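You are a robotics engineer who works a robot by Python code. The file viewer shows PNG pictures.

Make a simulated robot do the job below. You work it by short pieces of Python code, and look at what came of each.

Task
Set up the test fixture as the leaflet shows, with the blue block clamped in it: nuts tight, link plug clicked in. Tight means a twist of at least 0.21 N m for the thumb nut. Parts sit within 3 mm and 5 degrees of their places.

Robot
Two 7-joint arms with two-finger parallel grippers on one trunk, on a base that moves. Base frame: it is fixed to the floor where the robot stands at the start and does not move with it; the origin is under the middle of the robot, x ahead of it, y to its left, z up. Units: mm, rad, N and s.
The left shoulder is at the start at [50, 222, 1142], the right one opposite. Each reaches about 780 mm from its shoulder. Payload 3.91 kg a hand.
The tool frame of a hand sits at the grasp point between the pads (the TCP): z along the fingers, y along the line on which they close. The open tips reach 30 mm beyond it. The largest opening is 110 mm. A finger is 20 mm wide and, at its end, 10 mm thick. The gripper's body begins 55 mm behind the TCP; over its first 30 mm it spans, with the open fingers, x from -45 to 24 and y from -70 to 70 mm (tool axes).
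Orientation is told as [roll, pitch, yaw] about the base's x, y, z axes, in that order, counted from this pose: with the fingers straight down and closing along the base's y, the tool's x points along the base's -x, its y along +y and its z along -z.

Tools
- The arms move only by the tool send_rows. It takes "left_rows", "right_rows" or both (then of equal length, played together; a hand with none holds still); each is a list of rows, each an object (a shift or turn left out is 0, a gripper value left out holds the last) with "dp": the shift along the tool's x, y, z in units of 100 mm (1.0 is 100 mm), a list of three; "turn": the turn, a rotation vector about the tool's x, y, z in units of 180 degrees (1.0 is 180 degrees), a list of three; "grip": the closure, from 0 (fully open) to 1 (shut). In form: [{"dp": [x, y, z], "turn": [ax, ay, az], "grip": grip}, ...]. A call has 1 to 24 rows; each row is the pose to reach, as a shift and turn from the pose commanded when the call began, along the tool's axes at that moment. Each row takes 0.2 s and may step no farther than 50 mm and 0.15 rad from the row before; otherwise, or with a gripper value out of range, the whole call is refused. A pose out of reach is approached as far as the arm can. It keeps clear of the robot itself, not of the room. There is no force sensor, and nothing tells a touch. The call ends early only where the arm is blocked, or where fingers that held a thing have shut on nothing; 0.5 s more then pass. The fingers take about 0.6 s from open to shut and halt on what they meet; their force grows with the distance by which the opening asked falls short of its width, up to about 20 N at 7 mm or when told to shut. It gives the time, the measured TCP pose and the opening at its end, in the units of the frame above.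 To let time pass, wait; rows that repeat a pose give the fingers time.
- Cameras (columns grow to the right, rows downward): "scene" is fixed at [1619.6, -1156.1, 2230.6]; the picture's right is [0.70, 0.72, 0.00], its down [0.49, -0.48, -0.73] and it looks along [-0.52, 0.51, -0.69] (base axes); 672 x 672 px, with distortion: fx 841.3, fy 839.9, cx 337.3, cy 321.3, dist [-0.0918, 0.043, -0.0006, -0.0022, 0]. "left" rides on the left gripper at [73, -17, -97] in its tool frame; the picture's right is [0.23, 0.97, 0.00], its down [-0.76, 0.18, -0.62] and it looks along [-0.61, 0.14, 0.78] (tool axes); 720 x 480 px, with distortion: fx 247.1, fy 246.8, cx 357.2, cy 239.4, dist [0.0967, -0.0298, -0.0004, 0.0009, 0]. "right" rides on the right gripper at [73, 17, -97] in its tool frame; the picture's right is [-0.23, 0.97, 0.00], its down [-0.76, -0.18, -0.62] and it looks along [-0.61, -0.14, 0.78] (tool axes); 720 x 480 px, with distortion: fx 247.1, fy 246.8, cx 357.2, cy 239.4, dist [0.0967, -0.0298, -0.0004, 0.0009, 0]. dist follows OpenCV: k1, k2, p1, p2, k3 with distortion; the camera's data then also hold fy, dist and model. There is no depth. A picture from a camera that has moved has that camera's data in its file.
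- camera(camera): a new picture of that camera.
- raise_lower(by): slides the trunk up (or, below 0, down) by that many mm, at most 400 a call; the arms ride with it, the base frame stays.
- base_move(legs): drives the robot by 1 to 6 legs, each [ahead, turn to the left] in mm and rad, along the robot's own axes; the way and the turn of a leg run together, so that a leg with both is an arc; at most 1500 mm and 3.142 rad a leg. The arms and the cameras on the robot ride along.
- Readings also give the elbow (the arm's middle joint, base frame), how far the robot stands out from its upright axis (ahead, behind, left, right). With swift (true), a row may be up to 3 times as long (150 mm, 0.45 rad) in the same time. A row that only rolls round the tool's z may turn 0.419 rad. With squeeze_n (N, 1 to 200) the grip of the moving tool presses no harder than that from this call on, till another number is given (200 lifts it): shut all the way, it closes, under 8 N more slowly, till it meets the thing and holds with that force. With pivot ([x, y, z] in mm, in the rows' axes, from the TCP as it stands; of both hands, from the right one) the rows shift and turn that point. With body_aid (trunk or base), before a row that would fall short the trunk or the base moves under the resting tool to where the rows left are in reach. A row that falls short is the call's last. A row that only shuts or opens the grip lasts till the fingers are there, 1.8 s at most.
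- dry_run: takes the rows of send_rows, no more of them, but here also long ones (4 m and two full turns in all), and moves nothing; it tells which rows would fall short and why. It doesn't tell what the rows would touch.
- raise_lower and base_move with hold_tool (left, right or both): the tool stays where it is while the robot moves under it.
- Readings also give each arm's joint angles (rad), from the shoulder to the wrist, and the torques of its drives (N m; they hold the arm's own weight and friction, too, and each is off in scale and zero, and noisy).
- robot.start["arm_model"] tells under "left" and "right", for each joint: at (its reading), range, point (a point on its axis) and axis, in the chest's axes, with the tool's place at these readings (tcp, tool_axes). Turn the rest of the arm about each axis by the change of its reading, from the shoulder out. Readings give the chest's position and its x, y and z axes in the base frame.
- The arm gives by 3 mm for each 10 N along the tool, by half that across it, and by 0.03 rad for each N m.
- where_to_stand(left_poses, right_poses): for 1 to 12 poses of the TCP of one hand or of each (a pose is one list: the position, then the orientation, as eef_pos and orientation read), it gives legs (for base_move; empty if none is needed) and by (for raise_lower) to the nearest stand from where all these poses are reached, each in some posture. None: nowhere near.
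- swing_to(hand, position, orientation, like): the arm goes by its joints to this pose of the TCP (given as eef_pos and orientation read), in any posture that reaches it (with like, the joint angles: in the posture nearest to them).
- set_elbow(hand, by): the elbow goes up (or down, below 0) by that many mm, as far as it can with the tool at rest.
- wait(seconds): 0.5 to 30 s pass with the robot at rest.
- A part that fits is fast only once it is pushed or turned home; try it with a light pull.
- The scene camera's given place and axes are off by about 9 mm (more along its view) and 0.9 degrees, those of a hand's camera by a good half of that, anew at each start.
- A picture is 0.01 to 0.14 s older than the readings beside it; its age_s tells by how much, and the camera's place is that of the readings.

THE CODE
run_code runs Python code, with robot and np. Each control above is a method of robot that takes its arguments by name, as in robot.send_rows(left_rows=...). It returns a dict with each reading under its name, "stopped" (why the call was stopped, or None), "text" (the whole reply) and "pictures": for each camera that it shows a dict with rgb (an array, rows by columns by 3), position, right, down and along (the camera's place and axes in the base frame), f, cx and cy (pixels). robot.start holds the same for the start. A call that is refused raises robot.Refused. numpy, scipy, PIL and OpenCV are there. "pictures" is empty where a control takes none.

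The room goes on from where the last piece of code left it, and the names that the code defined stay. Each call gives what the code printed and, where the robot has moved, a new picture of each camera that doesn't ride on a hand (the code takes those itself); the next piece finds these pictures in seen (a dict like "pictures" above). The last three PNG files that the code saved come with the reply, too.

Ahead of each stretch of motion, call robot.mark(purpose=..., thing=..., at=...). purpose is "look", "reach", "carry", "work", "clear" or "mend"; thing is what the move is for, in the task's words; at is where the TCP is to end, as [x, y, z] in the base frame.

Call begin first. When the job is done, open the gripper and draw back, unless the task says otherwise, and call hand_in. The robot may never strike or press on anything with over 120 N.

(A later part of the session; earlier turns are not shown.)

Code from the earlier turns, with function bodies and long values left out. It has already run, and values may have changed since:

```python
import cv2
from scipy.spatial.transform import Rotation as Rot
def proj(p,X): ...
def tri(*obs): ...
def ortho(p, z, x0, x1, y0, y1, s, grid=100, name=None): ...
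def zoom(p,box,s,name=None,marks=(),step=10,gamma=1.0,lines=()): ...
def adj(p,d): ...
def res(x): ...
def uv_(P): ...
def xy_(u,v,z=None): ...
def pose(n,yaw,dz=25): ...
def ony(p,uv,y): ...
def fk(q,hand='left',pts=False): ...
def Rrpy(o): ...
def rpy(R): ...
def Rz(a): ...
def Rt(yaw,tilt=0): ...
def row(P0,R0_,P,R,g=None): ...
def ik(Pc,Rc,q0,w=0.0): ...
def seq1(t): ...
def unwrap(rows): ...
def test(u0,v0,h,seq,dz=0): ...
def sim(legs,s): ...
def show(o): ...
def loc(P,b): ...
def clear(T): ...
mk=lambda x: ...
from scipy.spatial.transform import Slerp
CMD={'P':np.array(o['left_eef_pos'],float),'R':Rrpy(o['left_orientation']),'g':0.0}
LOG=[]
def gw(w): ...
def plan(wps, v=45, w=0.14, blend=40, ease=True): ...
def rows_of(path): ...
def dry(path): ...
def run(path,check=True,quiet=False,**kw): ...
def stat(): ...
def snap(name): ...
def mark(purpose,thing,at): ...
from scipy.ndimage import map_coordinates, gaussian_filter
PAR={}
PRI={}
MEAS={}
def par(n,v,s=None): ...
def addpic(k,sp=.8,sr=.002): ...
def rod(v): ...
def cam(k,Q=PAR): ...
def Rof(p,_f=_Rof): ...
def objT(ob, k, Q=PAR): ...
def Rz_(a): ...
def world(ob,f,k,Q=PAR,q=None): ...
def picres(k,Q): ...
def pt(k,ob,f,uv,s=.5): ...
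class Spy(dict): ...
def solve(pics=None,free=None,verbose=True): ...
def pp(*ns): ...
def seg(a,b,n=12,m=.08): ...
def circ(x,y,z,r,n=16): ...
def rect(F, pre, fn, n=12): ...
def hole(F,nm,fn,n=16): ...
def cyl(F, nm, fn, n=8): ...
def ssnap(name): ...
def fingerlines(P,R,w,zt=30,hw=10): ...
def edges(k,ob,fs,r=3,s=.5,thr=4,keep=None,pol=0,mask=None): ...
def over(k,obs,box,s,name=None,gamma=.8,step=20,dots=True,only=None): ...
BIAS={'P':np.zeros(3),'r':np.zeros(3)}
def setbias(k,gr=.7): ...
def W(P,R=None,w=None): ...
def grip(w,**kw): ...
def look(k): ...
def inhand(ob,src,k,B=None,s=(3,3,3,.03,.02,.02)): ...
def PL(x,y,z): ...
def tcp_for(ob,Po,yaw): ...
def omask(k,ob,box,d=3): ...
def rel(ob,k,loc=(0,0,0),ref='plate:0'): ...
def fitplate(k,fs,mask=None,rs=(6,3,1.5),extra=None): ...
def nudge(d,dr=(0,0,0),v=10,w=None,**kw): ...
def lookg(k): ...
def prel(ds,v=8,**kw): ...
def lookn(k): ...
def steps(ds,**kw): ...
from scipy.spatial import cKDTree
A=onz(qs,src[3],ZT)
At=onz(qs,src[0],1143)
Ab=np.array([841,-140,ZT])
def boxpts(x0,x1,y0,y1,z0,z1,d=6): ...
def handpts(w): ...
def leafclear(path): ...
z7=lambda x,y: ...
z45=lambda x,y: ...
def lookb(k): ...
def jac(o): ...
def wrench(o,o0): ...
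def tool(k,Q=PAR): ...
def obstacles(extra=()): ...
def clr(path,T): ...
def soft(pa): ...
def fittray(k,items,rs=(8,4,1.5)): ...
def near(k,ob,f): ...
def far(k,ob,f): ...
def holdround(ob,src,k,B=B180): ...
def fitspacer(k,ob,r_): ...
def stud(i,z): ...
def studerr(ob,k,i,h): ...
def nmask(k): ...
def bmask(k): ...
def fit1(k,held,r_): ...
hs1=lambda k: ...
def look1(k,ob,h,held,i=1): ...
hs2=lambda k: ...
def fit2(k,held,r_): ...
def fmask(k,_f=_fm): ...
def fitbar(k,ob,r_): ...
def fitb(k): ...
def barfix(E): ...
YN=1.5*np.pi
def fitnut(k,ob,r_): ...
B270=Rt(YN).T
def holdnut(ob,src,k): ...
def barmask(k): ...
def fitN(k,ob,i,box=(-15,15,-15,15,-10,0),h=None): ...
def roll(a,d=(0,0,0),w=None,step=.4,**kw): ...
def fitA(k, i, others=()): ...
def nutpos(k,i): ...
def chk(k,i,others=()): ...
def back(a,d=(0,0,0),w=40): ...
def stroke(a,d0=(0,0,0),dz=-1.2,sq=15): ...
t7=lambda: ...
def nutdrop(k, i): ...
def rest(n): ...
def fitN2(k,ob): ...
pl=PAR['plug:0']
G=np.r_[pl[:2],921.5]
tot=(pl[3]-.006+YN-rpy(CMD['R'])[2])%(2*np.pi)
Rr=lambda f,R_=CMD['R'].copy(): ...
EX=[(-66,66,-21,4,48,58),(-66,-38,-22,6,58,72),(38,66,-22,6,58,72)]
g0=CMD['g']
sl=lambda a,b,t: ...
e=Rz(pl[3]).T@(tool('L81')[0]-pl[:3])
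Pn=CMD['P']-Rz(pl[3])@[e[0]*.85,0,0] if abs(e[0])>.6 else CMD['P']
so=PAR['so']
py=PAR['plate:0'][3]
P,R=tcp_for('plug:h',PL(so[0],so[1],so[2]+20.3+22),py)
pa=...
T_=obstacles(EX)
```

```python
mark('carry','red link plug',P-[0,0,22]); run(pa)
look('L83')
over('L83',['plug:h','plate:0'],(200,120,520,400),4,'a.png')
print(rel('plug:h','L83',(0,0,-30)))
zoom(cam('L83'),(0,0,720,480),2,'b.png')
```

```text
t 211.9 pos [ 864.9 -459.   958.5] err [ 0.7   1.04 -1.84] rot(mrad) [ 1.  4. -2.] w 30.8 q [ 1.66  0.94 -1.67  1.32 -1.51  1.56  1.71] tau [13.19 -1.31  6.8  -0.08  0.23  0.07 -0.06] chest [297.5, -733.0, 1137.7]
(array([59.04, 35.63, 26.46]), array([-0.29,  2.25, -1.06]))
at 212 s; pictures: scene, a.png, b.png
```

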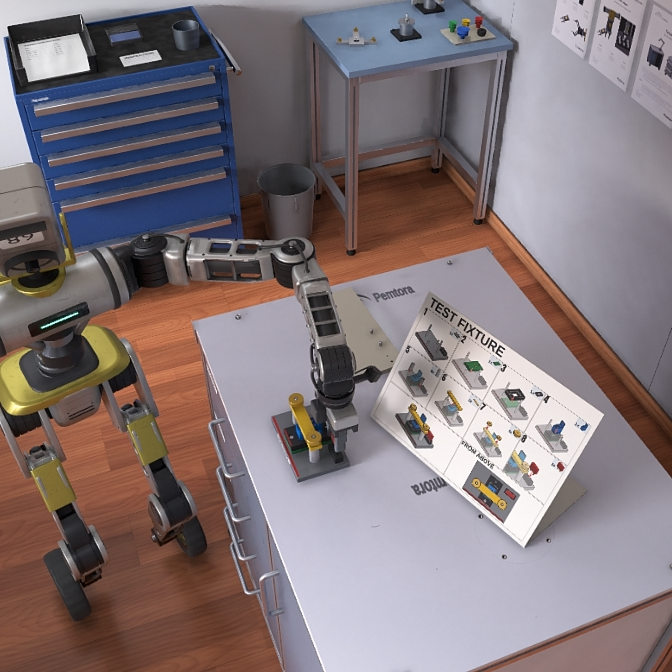

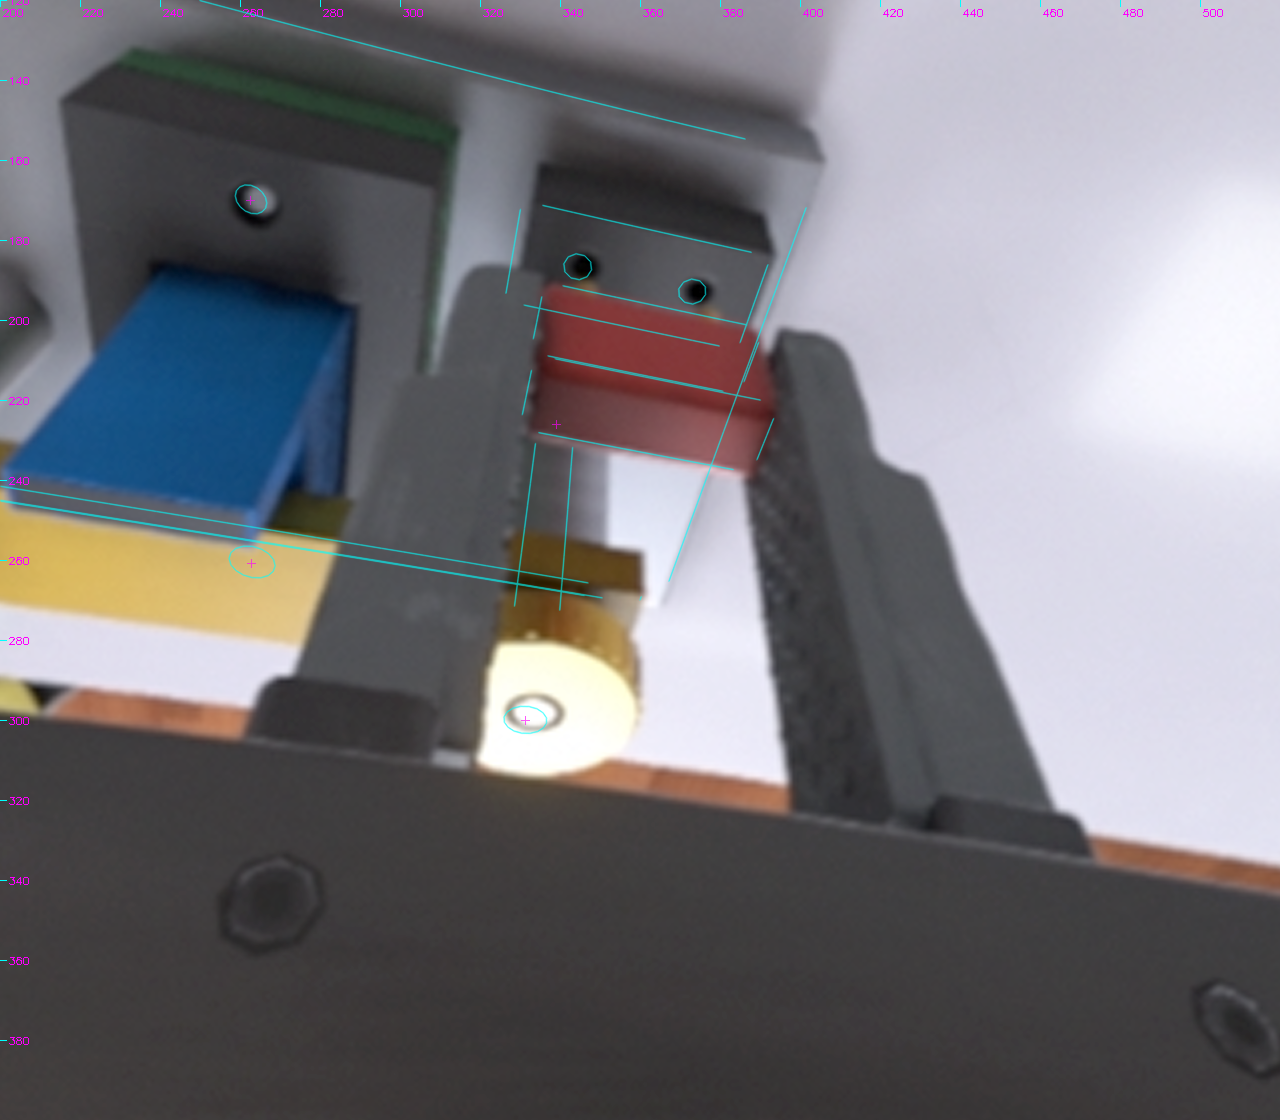

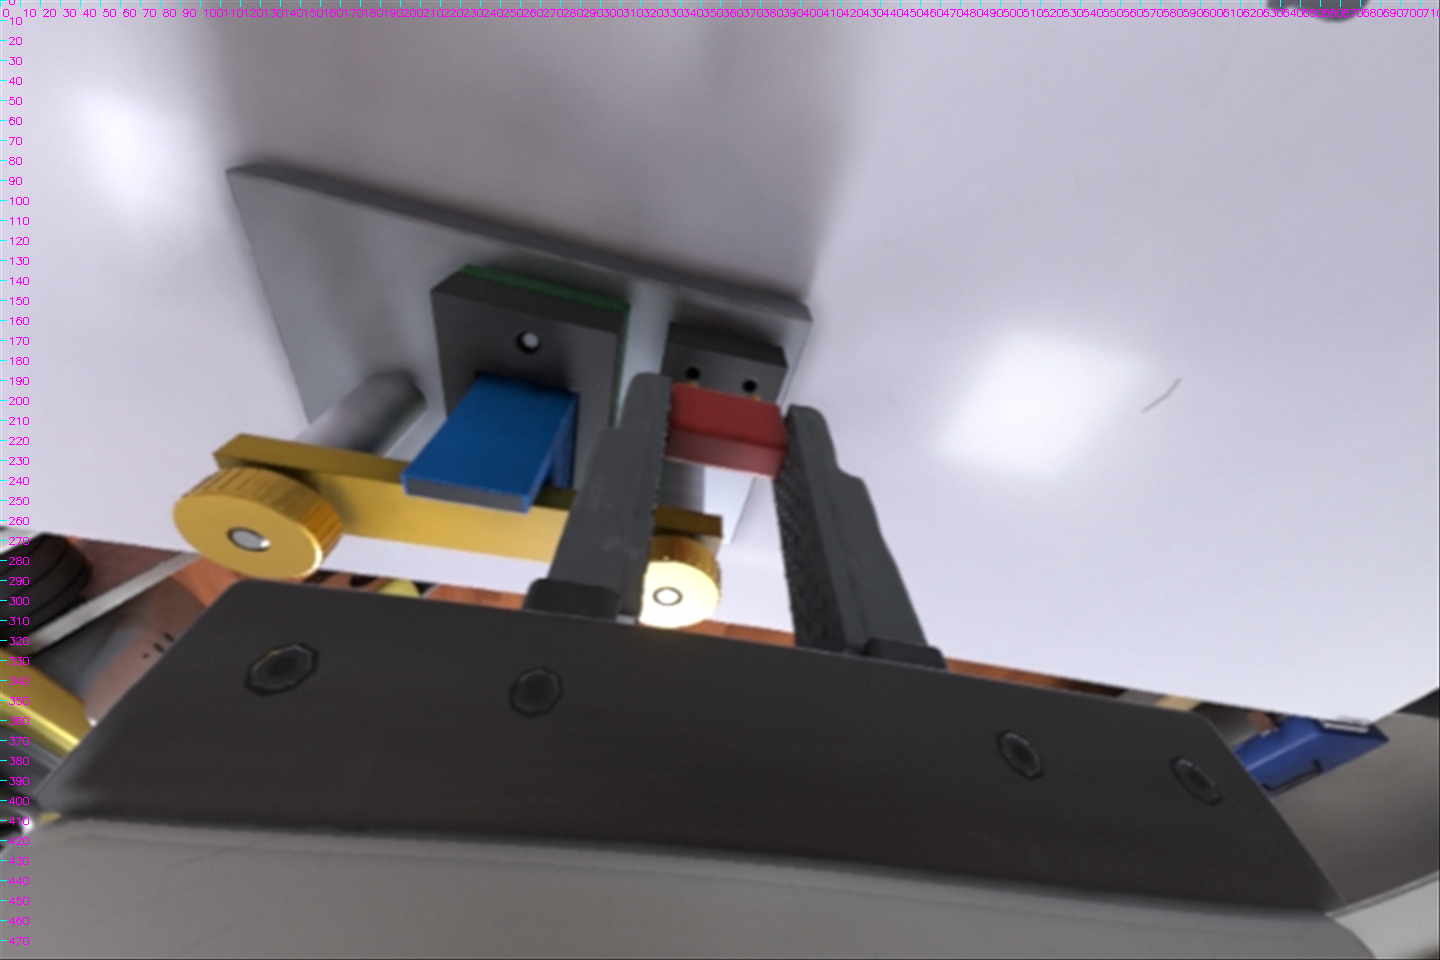

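```python
def fitP(k):
    ob='plug:h'
    for r_ in (4,2,1.5):
        m=omask(k,ob,(-16,16,-6,6,-21,0),1)|omask(k,ob,(-12,12,-2,2,-32,0),1); n1=omask(k,'nut:f1',(-16,16,-16,16,-15,0)); n2=omask(k,'nut:f2',(-16,16,-16,16,-15,0)); mm=m|barmask(k)|nmask(k)|bmask(k)|n1|n2; tab=omask(k,'block:1',(-13.4,13.4,17,23,36,62))
        edges(k,'plate:0','sB sL sR L R',r_,mask=mm,s=.7); edges(k,'plate:0','cs h1 h2',min(r_,3),mask=m,s=.7); edges(k,'bar:1','R F B bB',r_,mask=m|n1|n2|tab); edges(k,'nut:f1','o',r_,keep=far(k,'nut:f1','o'))
        solve([k],['d'+k],verbose=r_<2)
    e=rel(ob,k,(0,0,-30)); print(e[0]-[57.9,34.25,0],e[1]); return e[0]-[57.9,34.25,0]
e=fitP('L83')
over('L83',['plug:h','plate:0'],(310,150,410,250),12,'a.png')
zoom(cam('L83'),(325,165,400,215),16,'b.png')
over('L83',['plug:h','plate:0','bar:1','nut:f1','nut:f2','nest:2','block:1'],(80,70,420,320),4,'c.png')
```

```text
{'L83': 0.84}
[ 0.1   1.86 27.98] [-1.02  4.9   2.35]
at 212 s; pictures: a.png, b.png, c.png
```

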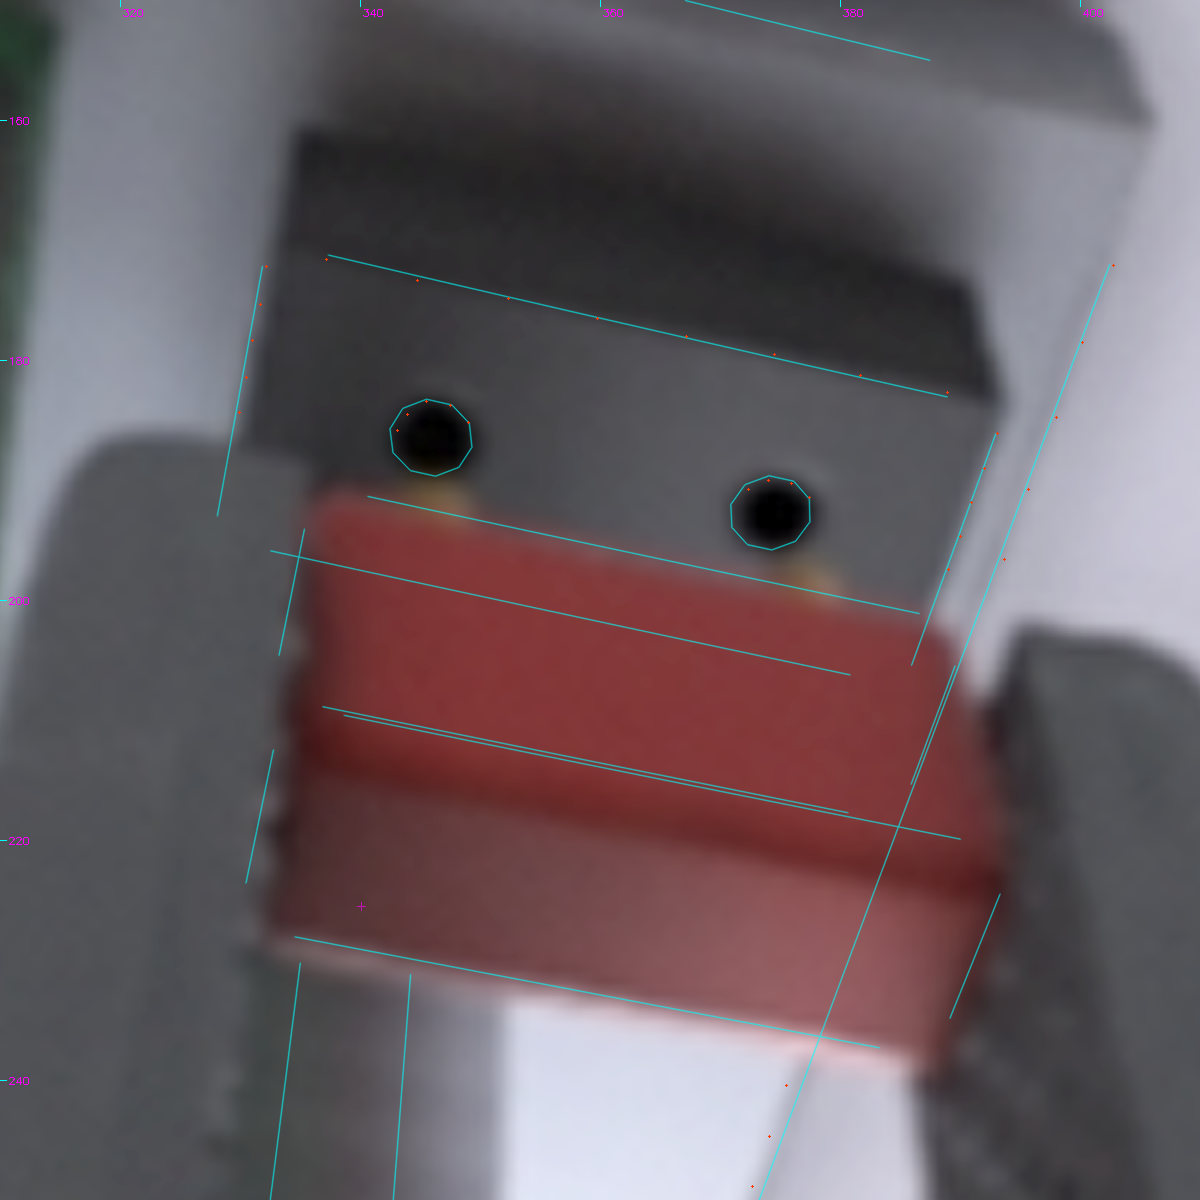

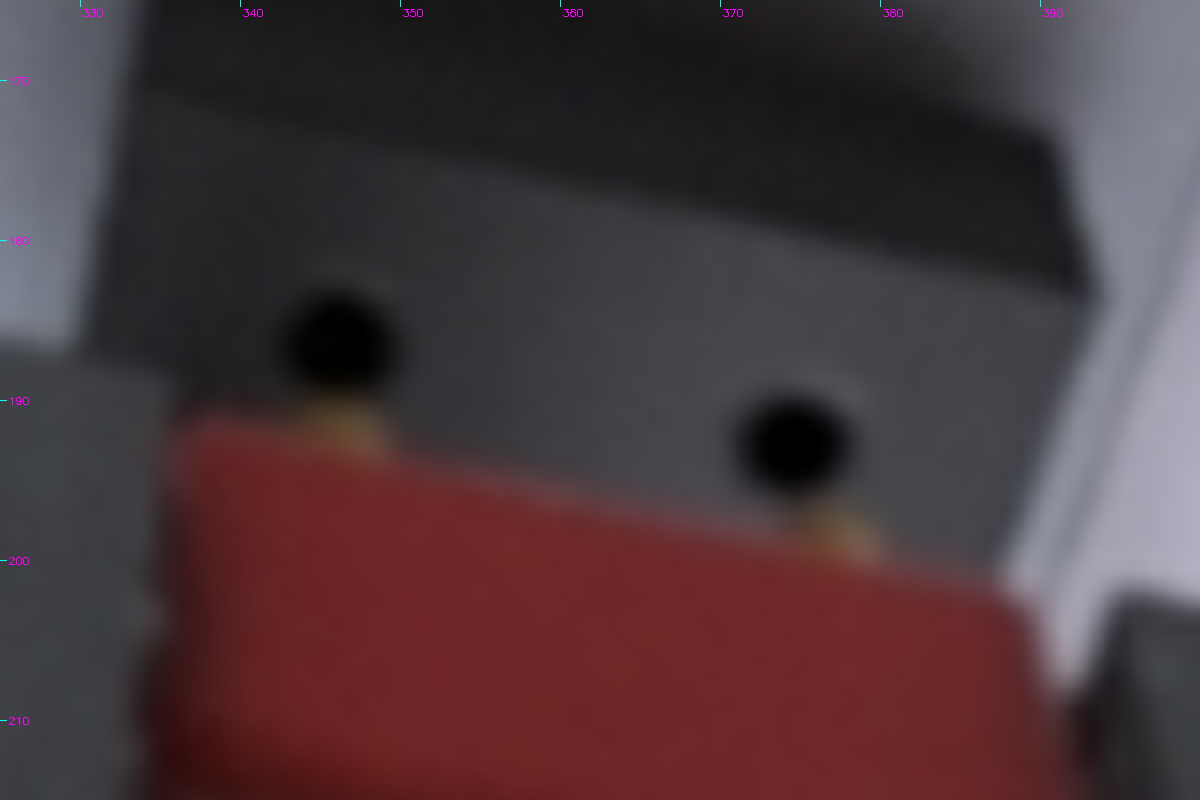

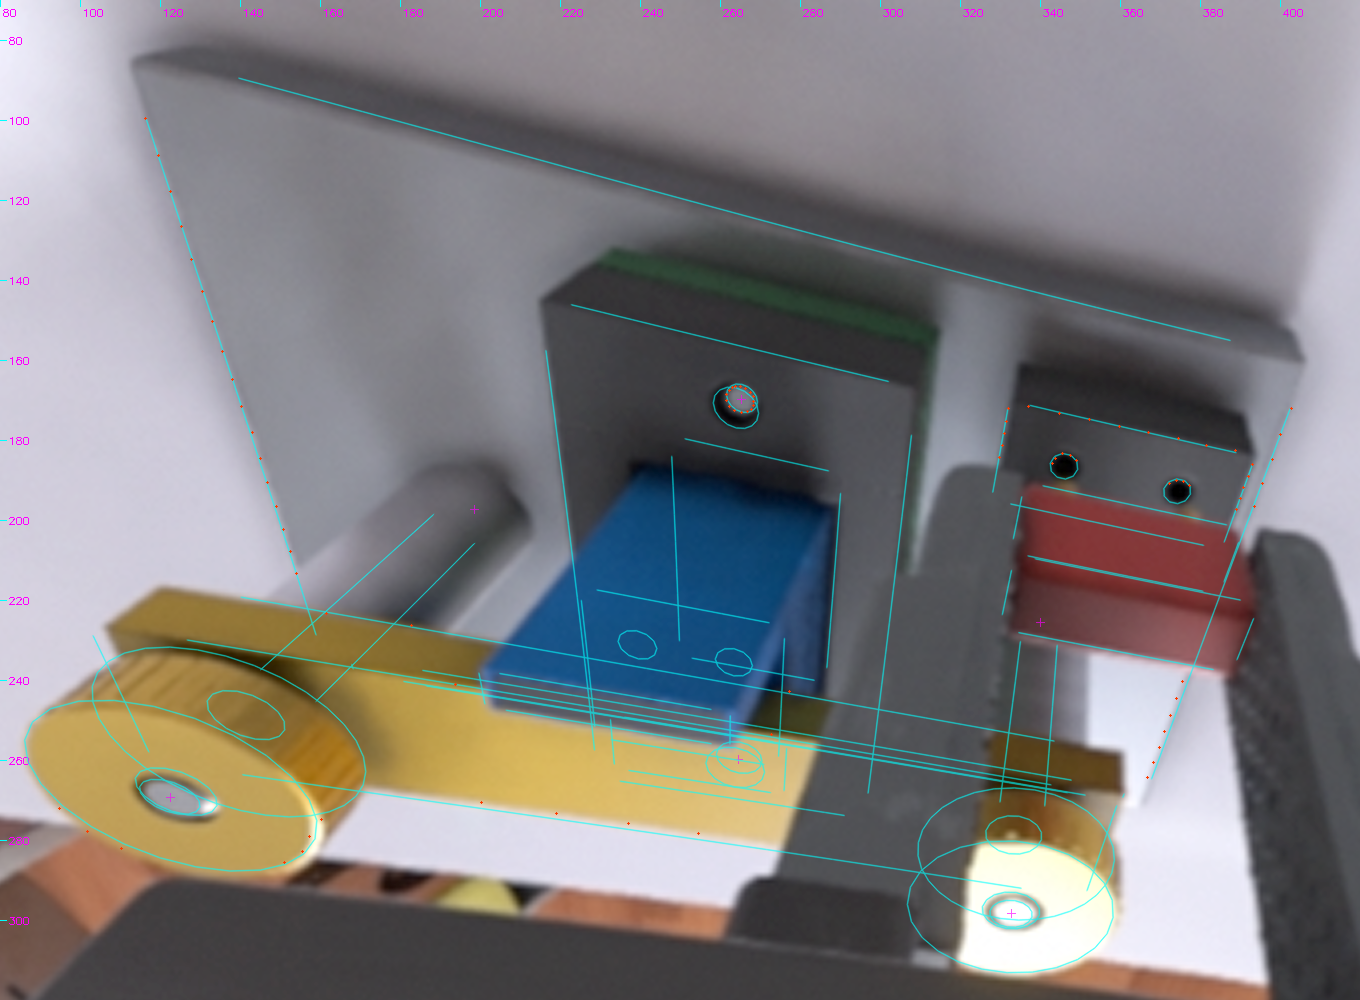

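```python
k='L83'; q=cam(k)
print([kk for kk in PAR if 'plug' in kk or kk in('pl','so','pg')], {kk:np.round(PAR[kk],2) for kk in PAR if 'plug' in kk})
Pp,Rp_=objT('plug:h',k)
for nm,loc in dict(tip1=(-9.5,0,-30),tip2=(9.5,0,-30),c1=(-9.5,0,-28),c2=(9.5,0,-28),tb1=(-9.5,2,-30),tb2=(9.5,2,-30),t32=(-9.5,0,-32),bB=(0,6,-20.3),tB=(0,6,0),tF=(0,-6,0)).items():
    print(nm,np.round(proj(q,(Pp+Rp_@np.array(loc))[None])[0],1))
im=q['rgb'].astype(float)
np.set_printoptions(linewidth=200)
for x in (346,377,362):
    print(x); 
    for y in range(180,240): print(y,im[y,x].astype(int),end=' | ')
    print()
print([ (kk,[m for m in MEAS[kk] if 'plug' in m[0]]) for kk in MEAS if any('plug' in m[0] for m in MEAS[kk])])
```

```text
['pl', 'so', 'pg', 'plug:0', 'plug:h'] {'plug:0': array([ 751.05, -189.01,  905.03,   -0.32]), 'plug:h': array([  0.08,  -0.11, -16.36,  -0.  ,  -0.  ,  -0.  ])}
tip1 [345.9 192.6]
tip2 [376.1 199. ]
c1 [345.8 194.2]
c2 [376.3 200.6]
tb1 [346.6 189.7]
tb2 [377.  196.2]
t32 [346. 191.]
bB [363.9 194.9]
tB [364.8 214.5]
tF [359.2 233. ]
346
180 [40 39 42] | 181 [44 43 45] | 182 [46 44 47] | 183 [32 31 33] | 184 [8 8 9] | 185 [1 1 1] | 186 [2 2 1] | 187 [2 1 1] | 188 [3 2 0] | 189 [16 12  6] | 190 [50 39 26] | 191 [79 61 41] | 192 [96 66 46] | 193 [105  59  46] | 194 [105  46  40] | 195 [106  39  37] | 196 [107  37  37] | 197 [108  38  39] | 198 [109  38  38] | 199 [108  37  37] | 200 [107  36  37] | 201 [108  36  37] | 202 [107  36  37] | 203 [107  36  36] | 204 [105  35  35] | 205 [106  36  36] | 206 [106  35  35] | 207 [108  36  37] | 208 [108  35  36] | 209 [107  35  36] | 210 [108  35  37] | 211 [105  33  34] | 212 [100  30  30] | 213 [94 27 27] | 214 [85 24 24] | 215 [77 24 23] | 216 [73 27 27] | 217 [75 34 35] | 218 [77 39 40] | 219 [76 39 40] | 220 [77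 41 42] | 221 [77 41 43] | 222 [78 43 45] | 223 [78 42 44] | 224 [77 42 43] | 225 [78 43 43] | 226 [77 41 42] | 227 [78 42 44] | 228 [77 40 42] | 229 [78 42 44] | 230 [87 55 58] | 231 [105  81  86] | 232 [105  89  97] | 233 [98 90 99] | 234 [91 87 96] | 235 [91 89 99] | 236 [ 94  91 101] | 237 [ 96  94 103] | 238 [ 97  95 105] | 239 [ 98  97 106] | 
377
180 [44 43 47] | 181 [63 63 67] | 182 [68 68 72] | 183 [68 67 72] | 184 [68 67 72] | 185 [68 67 72] | 186 [70 70 75] | 187 [70 70 75] | 188 [74 74 80] | 189 [77 78 84] | 190 [63 64 69] | 191 [33 34 37] | 192 [13 14 16] | 193 [12 12 15] | 194 [21 20 23] | 195 [41 39 41] | 196 [66 60 58] | 197 [84 72 61] | 198 [98 75 58] | 199 [110  73  56] | 200 [113  60  50] | 201 [111  47  42] | 202 [112  42  42] | 203 [112  41  41] | 204 [113  41  41] | 205 [112  40  41] | 206 [113  40  41] | 207 [114  41  41] | 208 [113  40  41] | 209 [112  40  41] | 210 [111  40  40] | 211 [112  41  41] | 212 [113  41  41] | 213 [112  39  39] | 214 [113  40  41] | 215 [112  39  40] | 216 [112  39  40] | 217 [110  37  38] | 218 [107  36  35] | 219 [102  33  33] | 220 [95 30 30] | 221 [90 28 28] | 222 [94 34 35] | 223 [108  49  51] | 224 [119  60  61] | 225 [124  63  65] | 226 [125  65  68] | 227 [127  68  72] | 228 [127  69  73] | 229 [128  71  74] | 230 [130  73  76] | 231 [131  73  77] | 232 [133  75  79] | 233 [134  76  80] | 234 [135  77  82] | 235 [135  80  86] | 236 [172 124 131] | 237 [217 180 190] | 238 [199 175 188] | 239 [172 161 176] | 
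362
180 [60 60 64] | 181 [59 59 63] | 182 [60 60 64] | 183 [61 61 65] | 184 [62 61 65] | 185 [63 62 66] | 186 [62 62 66] | 187 [63 62 67] | 188 [63 63 68] | 189 [62 62 67] | 190 [64 64 68] | 191 [65 66 71] | 192 [64 64 69] | 193 [64 64 69] | 194 [68 64 69] | 195 [75 64 69] | 196 [89 61 64] | 197 [101  53  55] | 198 [107  43  44] | 199 [111  42  42] | 200 [112  41  41] | 201 [112  39  39] | 202 [112  38  40] | 203 [112  38  40] | 204 [114  41  42] | 205 [112  39  40] | 206 [112  40  40] | 207 [112  39  40] | 208 [112  39  39] | 209 [110  37  37] | 210 [110  37  38] | 211 [109  37  37] | 212 [112  39  40] | 213 [110  37  37] | 214 [109  36  37] | 215 [108  35  36] | 216 [100  31  30] | 217 [95 30 29] | 218 [87 29 27] | 219 [86 34 32] | 220 [91 44 43] | 221 [95 50 51] | 222 [99 54 57] | 223 [99 55 58] | 224 [101  57  60] | 225 [101  58  60] | 226 [102  59  61] | 227 [103  60  62] | 228 [105  61  64] | 229 [105  61  64] | 230 [107  62  66] | 231 [106  60  63] | 232 [105  62  65] | 233 [127  89  94] | 234 [175 146 155] | 235 [199 182 196] | 236 [207 201 219] | 237 [206 208 227] | 238 [204 209 228] | 239 [206 211 231] | 
[('L3', [('plug:0', 'B'), ('plug:0', 'L'), ('plug:0', 'bF')]), ('L35', [('plug:0', 'L'), ('plug:0', 'F')]), ('L36', [('plug:0', 'L'), ('plug:0', 'F')]), ('L41', [('plug:0', '.BR'), ('plug:0', '.FR'), ('plug:0', '.FL'), ('plug:0', '.BL'), ('plug:0', '.bFR'), ('plug:0', '.bFL'), ('plug:0', 'B'), ('plug:0', 'L'), ('plug:0', 'bF')]), ('L42', [('plug:0', 'B'), ('plug:0', 'L'), ('plug:0', 'bF')]), ('L48', [('plug:0', 'R'), ('plug:0', 'F'), ('plug:0', 'bB'), ('plug:0', 'bL')]), ('L67', [('plug:0', '.BL'), ('plug:0', '.BR'), ('plug:0', '.FR'), ('plug:0', '.FL'), ('plug:0', '.bBL'), ('plug:0', '.bBR'), ('plug:0', 'R'), ('plug:0', 'F'), ('plug:0', 'bB')]), ('L68', [('plug:0',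 'R'), ('plug:0', 'F'), ('plug:0', 'bB')]), ('L80', [('plug:0', 'F'), ('plug:0', 'bB')]), ('L81', [('plug:0', 'F'), ('plug:0', 'bB')]), ('L82', [('plug:0', 'F'), ('plug:0', 'bB'), ('plug:h', 'F'), ('plug:h', 'bB')])]
at 212 s; pictures: none, as the robot has not moved
```

```python
from PIL import Image
print(PAR['pg'])
tiles=[]
for kk,ob in [('L3','plug:0'),('L35','plug:0'),('L41','plug:0'),('L42','plug:0'),('L48','plug:0'),('L67','plug:0'),('L68','plug:0'),('L80','plug:0'),('L81','plug:0'),('L82','plug:0'),('L83','plug:h'),('L36','plug:0')]:
    q=cam(kk); Pp,Rp_=objT(ob,kk)
    X=np.array([[x,y,z] for x in(-16,16) for y in(-6,6) for z in(0,-21)])@Rp_.T+Pp; u=proj(q,X); c=u.mean(0); h=int(max(np.ptp(u,axis=0))/2+8)
    box=(int(c[0])-h,int(c[1])-h,int(c[0])+h,int(c[1])+h)
    t=Image.fromarray(q['rgb']).crop(box).resize((400,400),Image.BICUBIC); a=np.array(t)
    s=400/(2*h)
    for p in u: cv2.circle(a,tuple(np.round((p-box[:2]+.5)*s).astype(int)),2,(0,255,255),-1)
    cv2.putText(a,kk,(5,20),0,.7,(255,0,255),2)
    tiles.append(a); print(kk,box,np.round(Rp_.T@(np.array(q['position'])-Pp)))
Image.fromarray(np.vstack([np.hstack(tiles[i:i+4]) for i in (0,4,8)])).save('a.png')
```

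```text
[31.73 11.58 19.09]
L3 (166, 12, 246, 92) [  12. -102.  203.]
L35 (336, 56, 428, 148) [ 26.  20. 150.]
L41 (148, 62, 256, 170) [ 46. -62. 118.]
L42 (115, 74, 233, 192) [ 49. -64.  99.]
L48 (472, 104, 578, 210) [-99.  29. 125.]
L67 (353, 87, 443, 177) [-29.  31. 122.]
L68 (354, 94, 454, 194) [-29.  31. 103.]
L80 (321, 156, 395, 230) [-18.  71. 127.]
L81 (321, 173, 401, 253) [-19.  71. 105.]
L82 (321, 173, 401, 253) [-19.  71. 105.]
L83 (321, 173, 401, 253) [-19.  71. 105.]
L36 (331, 57, 435, 161) [ 25.  18. 124.]
at 212 s; pictures: a.png
```

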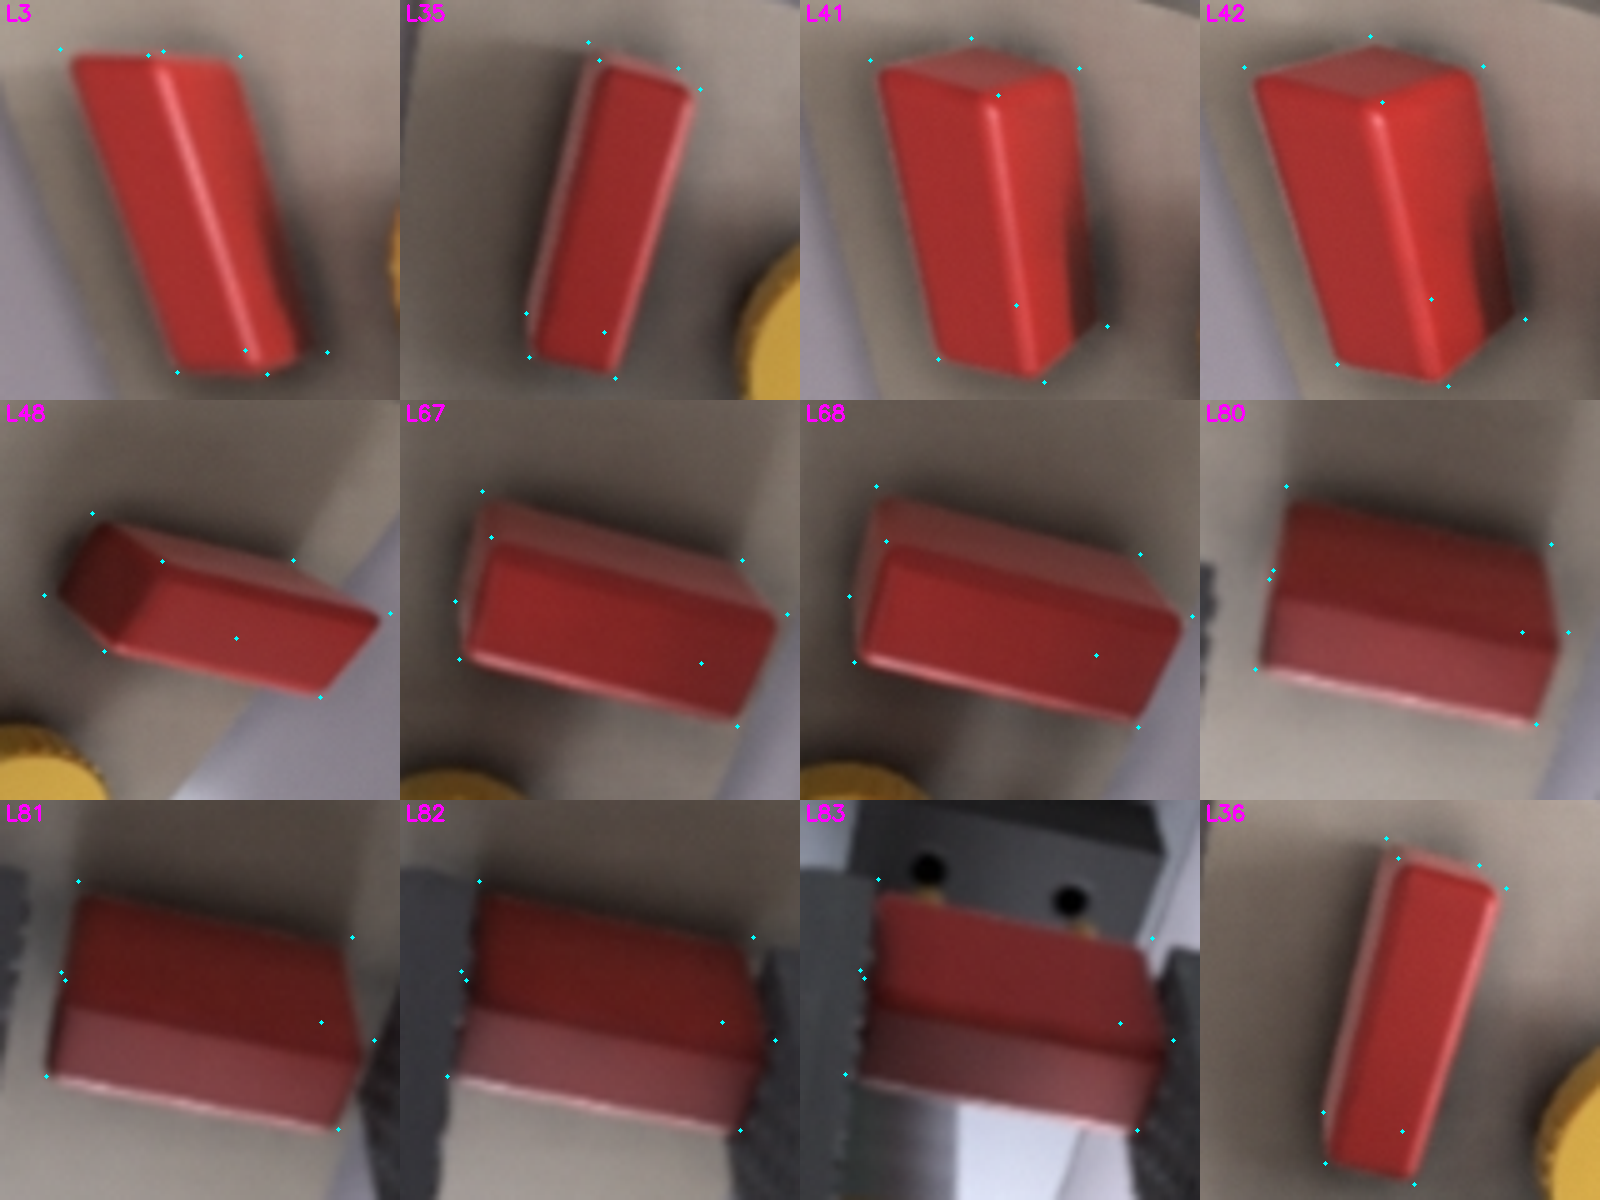

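```python
from scipy.optimize import least_squares
views=[('L3','plug:0'),('L35','plug:0'),('L36','plug:0'),('L41','plug:0'),('L42','plug:0'),('L48','plug:0'),('L67','plug:0'),('L68','plug:0'),('L80','plug:0'),('L81','plug:0'),('L83','plug:h')]
CON={}
for kk,ob in views:
    q=cam(kk); Pp,Rp_=objT(ob,kk)
    X=np.array([[x,y,z] for x in(-16,16) for y in(-6,6) for z in(0,-21)])@Rp_.T+Pp; u=proj(q,X); lo=(u.min(0)-8).astype(int); hi=(u.max(0)+8).astype(int)
    c=q['rgb'][lo[1]:hi[1],lo[0]:hi[0]].astype(np.float32); S=6
    c=cv2.resize(c,None,fx=S,fy=S,interpolation=cv2.INTER_CUBIC)
    red=(c[...,0]-c[...,1])/(c[...,0]+c[...,1]+20)
    m=(red>.17).astype(np.uint8); m=cv2.morphologyEx(m,cv2.MORPH_CLOSE,np.ones((15,15),np.uint8))
    cs,_=cv2.findContours(m,cv2.RETR_EXTERNAL,cv2.CHAIN_APPROX_NONE); cc=max(cs,key=cv2.contourArea)[:,0][::10]
    pts=(cc+.5)/S-.5+lo
    # refine on the luminance/colour gradient along the normal
    cen=pts.mean(0); tg=np.roll(pts,-2,0)-np.roll(pts,2,0); tg/=np.linalg.norm(tg,axis=1,keepdims=True); n=np.c_[-tg[:,1],tg[:,0]]; n*=np.sign(((pts-cen)*n).sum(1))[:,None]
    im=q['rgb'].astype(float); t=np.arange(-4,4.01,.25); out=[]
    for p,nn in zip(pts,n):
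        s=p+t[:,None]*nn; pr=np.array([map_coordinates(im[...,c_],[s[:,1],s[:,0]],order=1) for c_ in range(3)]).T; d=pr[:,0]-pr[:,1]
        a,b=d[2:6].mean(),d[-6:-2].mean()
        if a-b<20: continue
        mid=(a+b)/2; j=np.where((d[:-1]>=mid)&(d[1:]<mid))[0]
        if len(j): j=j[-1]; out.append(p+(t[j]+.25*(d[j]-mid)/(d[j]-d[j+1]))*nn)
    out=np.array(out)
    if kk=='L83': out=out[((out[:,0]>352)&(out[:,0]<372))|((out[:,1]>228)&(out[:,0]>338)&(out[:,0]<382))|((out[:,0]>388)&(out[:,1]<210))]
    CON[kk]=(q,Pp,Rp_,out)
sph=np.random.RandomState(0).randn(200,3); sph/=np.linalg.norm(sph,axis=1,keepdims=True)
from scipy.spatial import ConvexHull
def sd(kk,dim,off,yaw):
    q,Pp,Rp_,pts=CON[kk]; L,Wd,H,r=dim
    C=np.array([[x,y,z] for x in(-L/2+r,L/2-r) for y in(-Wd/2+r,Wd/2-r) for z in(-r,-H+r)]); X=(C[:,None]+r*sph).reshape(-1,3)@Rz_(yaw).T+off
    E=ConvexHull(proj(q,X@Rp_.T+Pp)).equations; return (pts@E[:,:2].T+E[:,2]).max(1)
def res(x):
    dim=x[:4]; g=x[4:8]; r=[]
    for i,(kk,ob) in enumerate(views[:-1]):
        d=x[8+3*i:11+3*i]; r+=[sd(kk,dim,g[:3]+d,g[3])/1.0,d/.4]
    return np.concatenate(r)
x0=np.r_[32,12,20.5,1.5,np.zeros(4+3*(len(views)-1))]
s=least_squares(res,x0,loss='soft_l1',diff_step=None,x_scale=1); x=s.x
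print(np.round(x[:8],2)); 
for i,(kk,ob) in enumerate(views[:-1]): print(kk,np.round(x[8+3*i:11+3*i],2),np.round(sd(kk,x[:4],x[4:7]+x[8+3*i:11+3*i],x[7]).std(),2))
for dz in(-1,0,1):
    s2=least_squares(lambda y:sd('L83',x[:4],np.r_[y[0],y[1],dz],y[2]),np.zeros(3),loss='soft_l1'); print(dz,np.round(s2.x,3),np.round(s2.fun.std(),2),np.round(s2.fun.mean(),2))
```

```text
[31.63 12.12 21.84  2.25 -0.03 -0.15  1.83 -0.01]
L3 [-0.17  0.07 -0.04] 0.4
L35 [-0.22 -0.04 -0.27] 0.36
L36 [-0.09  0.15  0.02] 0.42
L41 [ 0.13 -0.05  0.06] 0.27
L42 [ 0.21 -0.2   0.1 ] 0.27
L48 [-0.12 -0.01 -0.03] 0.32
L67 [0.08 0.1  0.06] 0.43
L68 [-0.02  0.17  0.21] 0.35
L80 [ 0.2  -0.1  -0.06] 0.24
L81 [ 0.01 -0.09 -0.07] 0.25
-1 [ 0.82 -2.06 -0.  ] 0.28 0.41
0 [ 0.45 -1.38 -0.  ] 0.22 0.29
1 [ 0.08 -0.71 -0.  ] 0.17 0.17
at 212 s; pictures: none, as the robot has not moved
```

```python
steps([[0,-.8,-3.5],[0,-1.35,-6.5],[0,-1.45,-8.3],[0,-1.45,-9]])
look('L84'); e=fitP('L84'); O_free=LOG[-1][1]
over('L84',['plug:h','plate:0'],(310,150,410,250),12,'a.png')
zoom(cam('L84'),(325,165,400,215),16,'b.png')
```

```text
t 212.9 pos [ 862.  -461.9  952.9] err [-1.63 -0.52  1.56] rot(mrad) [ 1.  2. -2.] w 30.8 q [ 1.65  0.94 -1.68  1.33 -1.52  1.54  1.72] tau [13.11 -0.16  6.87  0.15  0.17  0.03 -0.04] chest [297.5, -733.1, 1137.7]
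{'L84': 0.87}
[-0.43 -0.29 20.57] [-2.01  1.49  1.53]
at 213 s; pictures: scene, a.png, b.png
```

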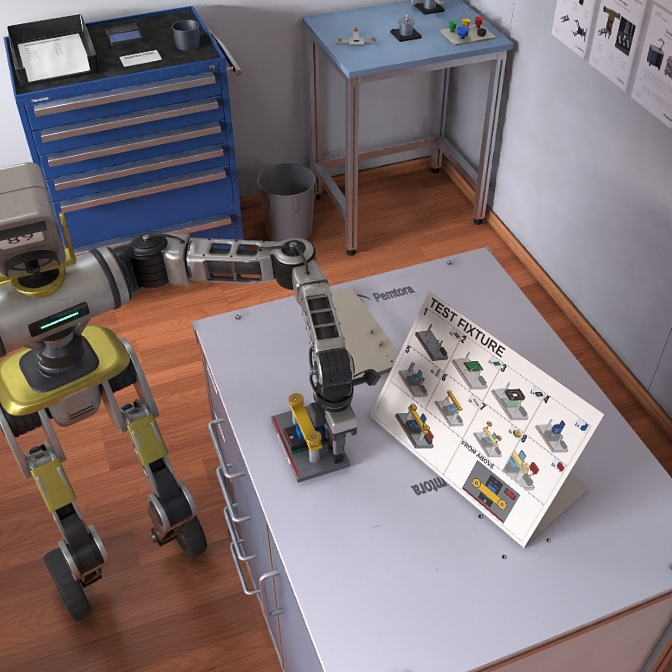

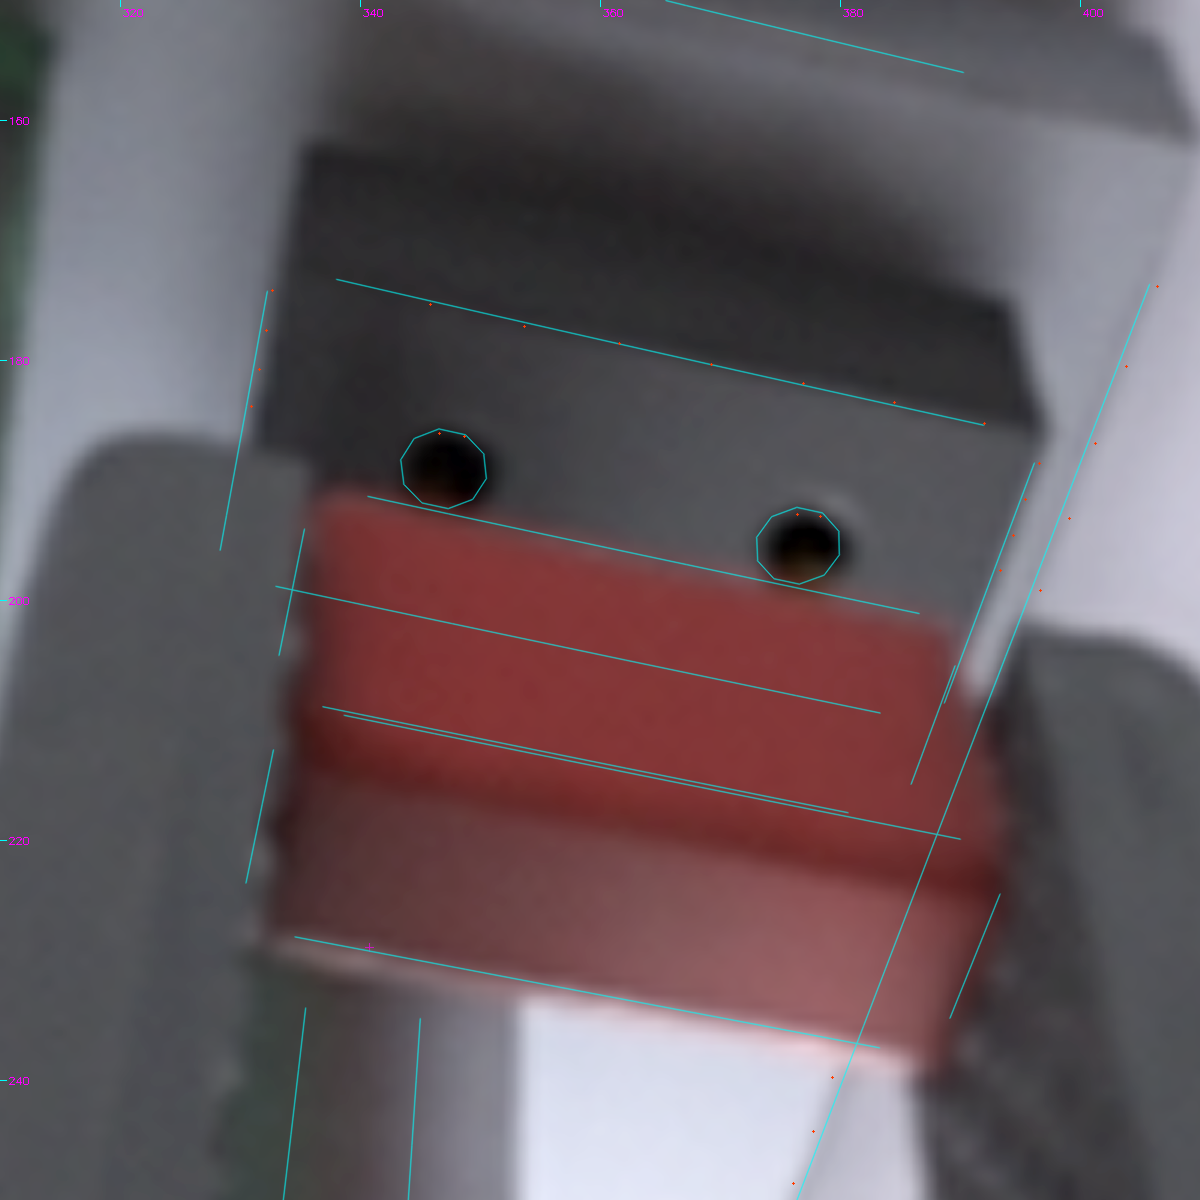

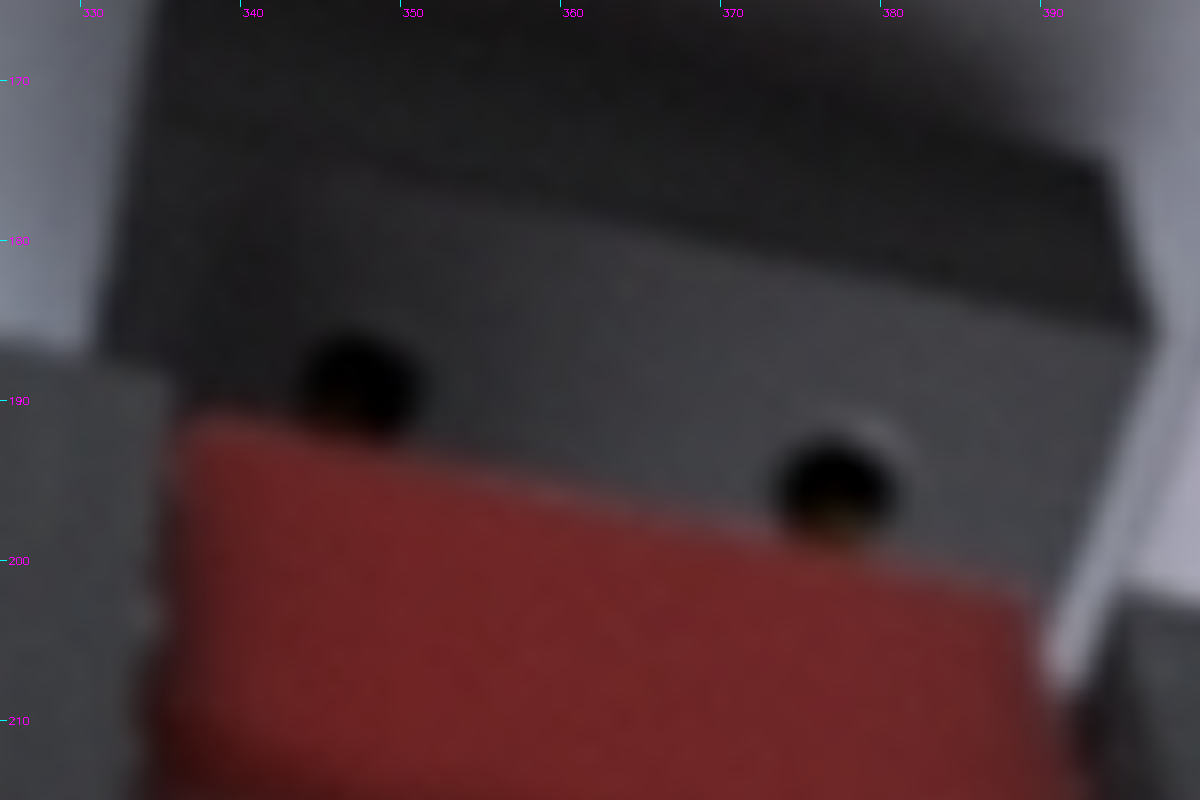

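```python
mark('work','red link plug',PL(57.9,34.25,53))
steps([[.3,.25,-1.5],[.4,.3,-3],[.4,.3,-4.5],[.4,.3,-6],[.4,.3,-7.5],[.4,.3,-9]])
print(np.round(wrench(LOG[-1][1],O_free),2))
look('L85'); e=fitP('L85')
over('L85',['plug:h','plate:0'],(310,150,410,250),12,'a.png')
```

```text
t 214.6 pos [ 863.  -459.1  944.1] err [-1.12  2.16  1.76] rot(mrad) [ 2.  1. -2.] w 30.8 q [ 1.63  0.94 -1.68  1.33 -1.52  1.52  1.72] tau [12.88 -0.98  6.82 -0.11  0.47  0.11 -0.16] chest [297.5, -733.0, 1137.7]
[-4.69  0.91  0.21  0.04 -1.12  0.11]
{'L85': 0.65}
[ 0.22 -0.04 11.67] [-0.84  2.71  1.04]
at 215 s; pictures: scene, a.png
```

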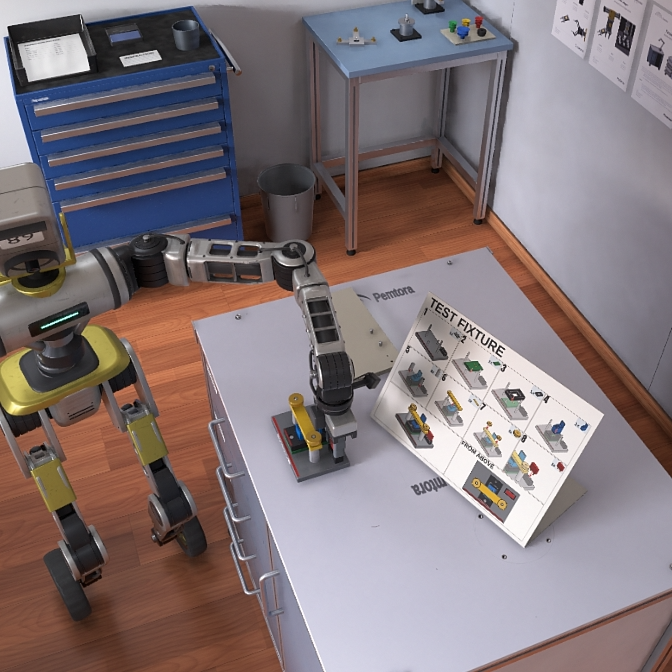

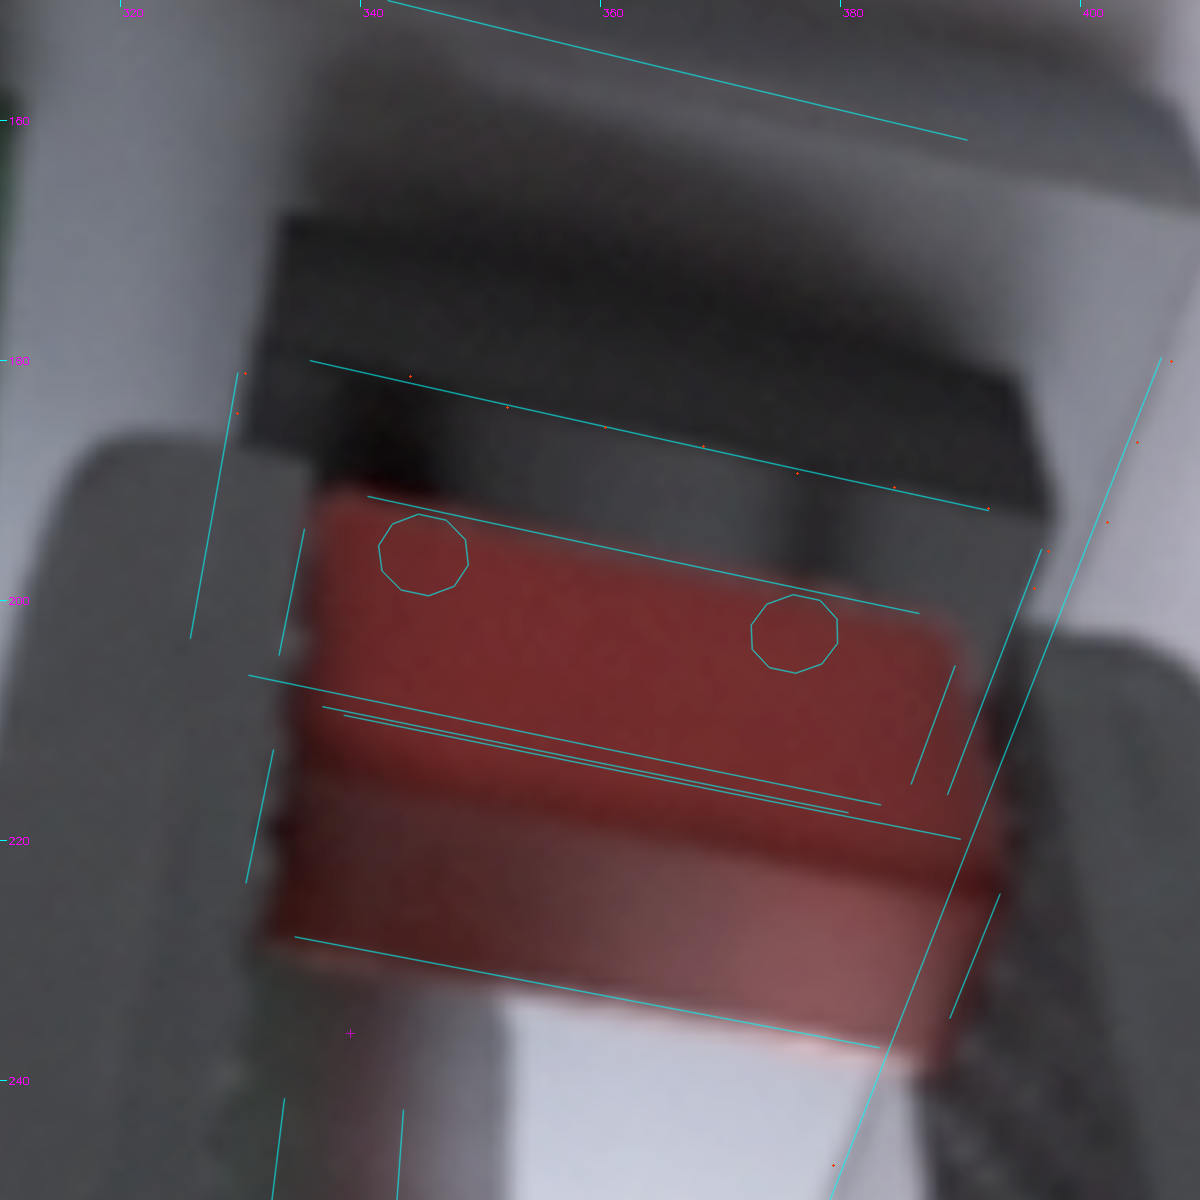

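```python
O_in=LOG[-1][1]
steps([[0,0,-z] for z in (1.6,3.2,4.8,6.4,8,9.5)])
print(np.round(wrench(LOG[-1][1],O_in),2))
look('L86'); e=fitP('L86')
over('L86',['plug:h','plate:0'],(310,150,410,250),12,'a.png')
zoom(cam('L86'),(0,0,720,480),2,'b.png')
```

```text
t 216.0 pos [ 863.5 -461.5  937.4] err [-0.62 -0.24  4.56] rot(mrad) [-1.  0.  0.] w 30.8 q [ 1.62  0.93 -1.68  1.33 -1.52  1.51  1.72] tau [ 8.98 -1.67  4.52  0.31  0.22 -0.47 -0.09] chest [297.3, -732.4, 1137.5]
[-0.25  1.68  9.7  -0.23  0.58 -0.07]
{'L86': 0.58}
[0.67 0.37 6.8 ] [-1.41 -0.49  0.45]
at 216 s; pictures: scene, a.png, b.png
```

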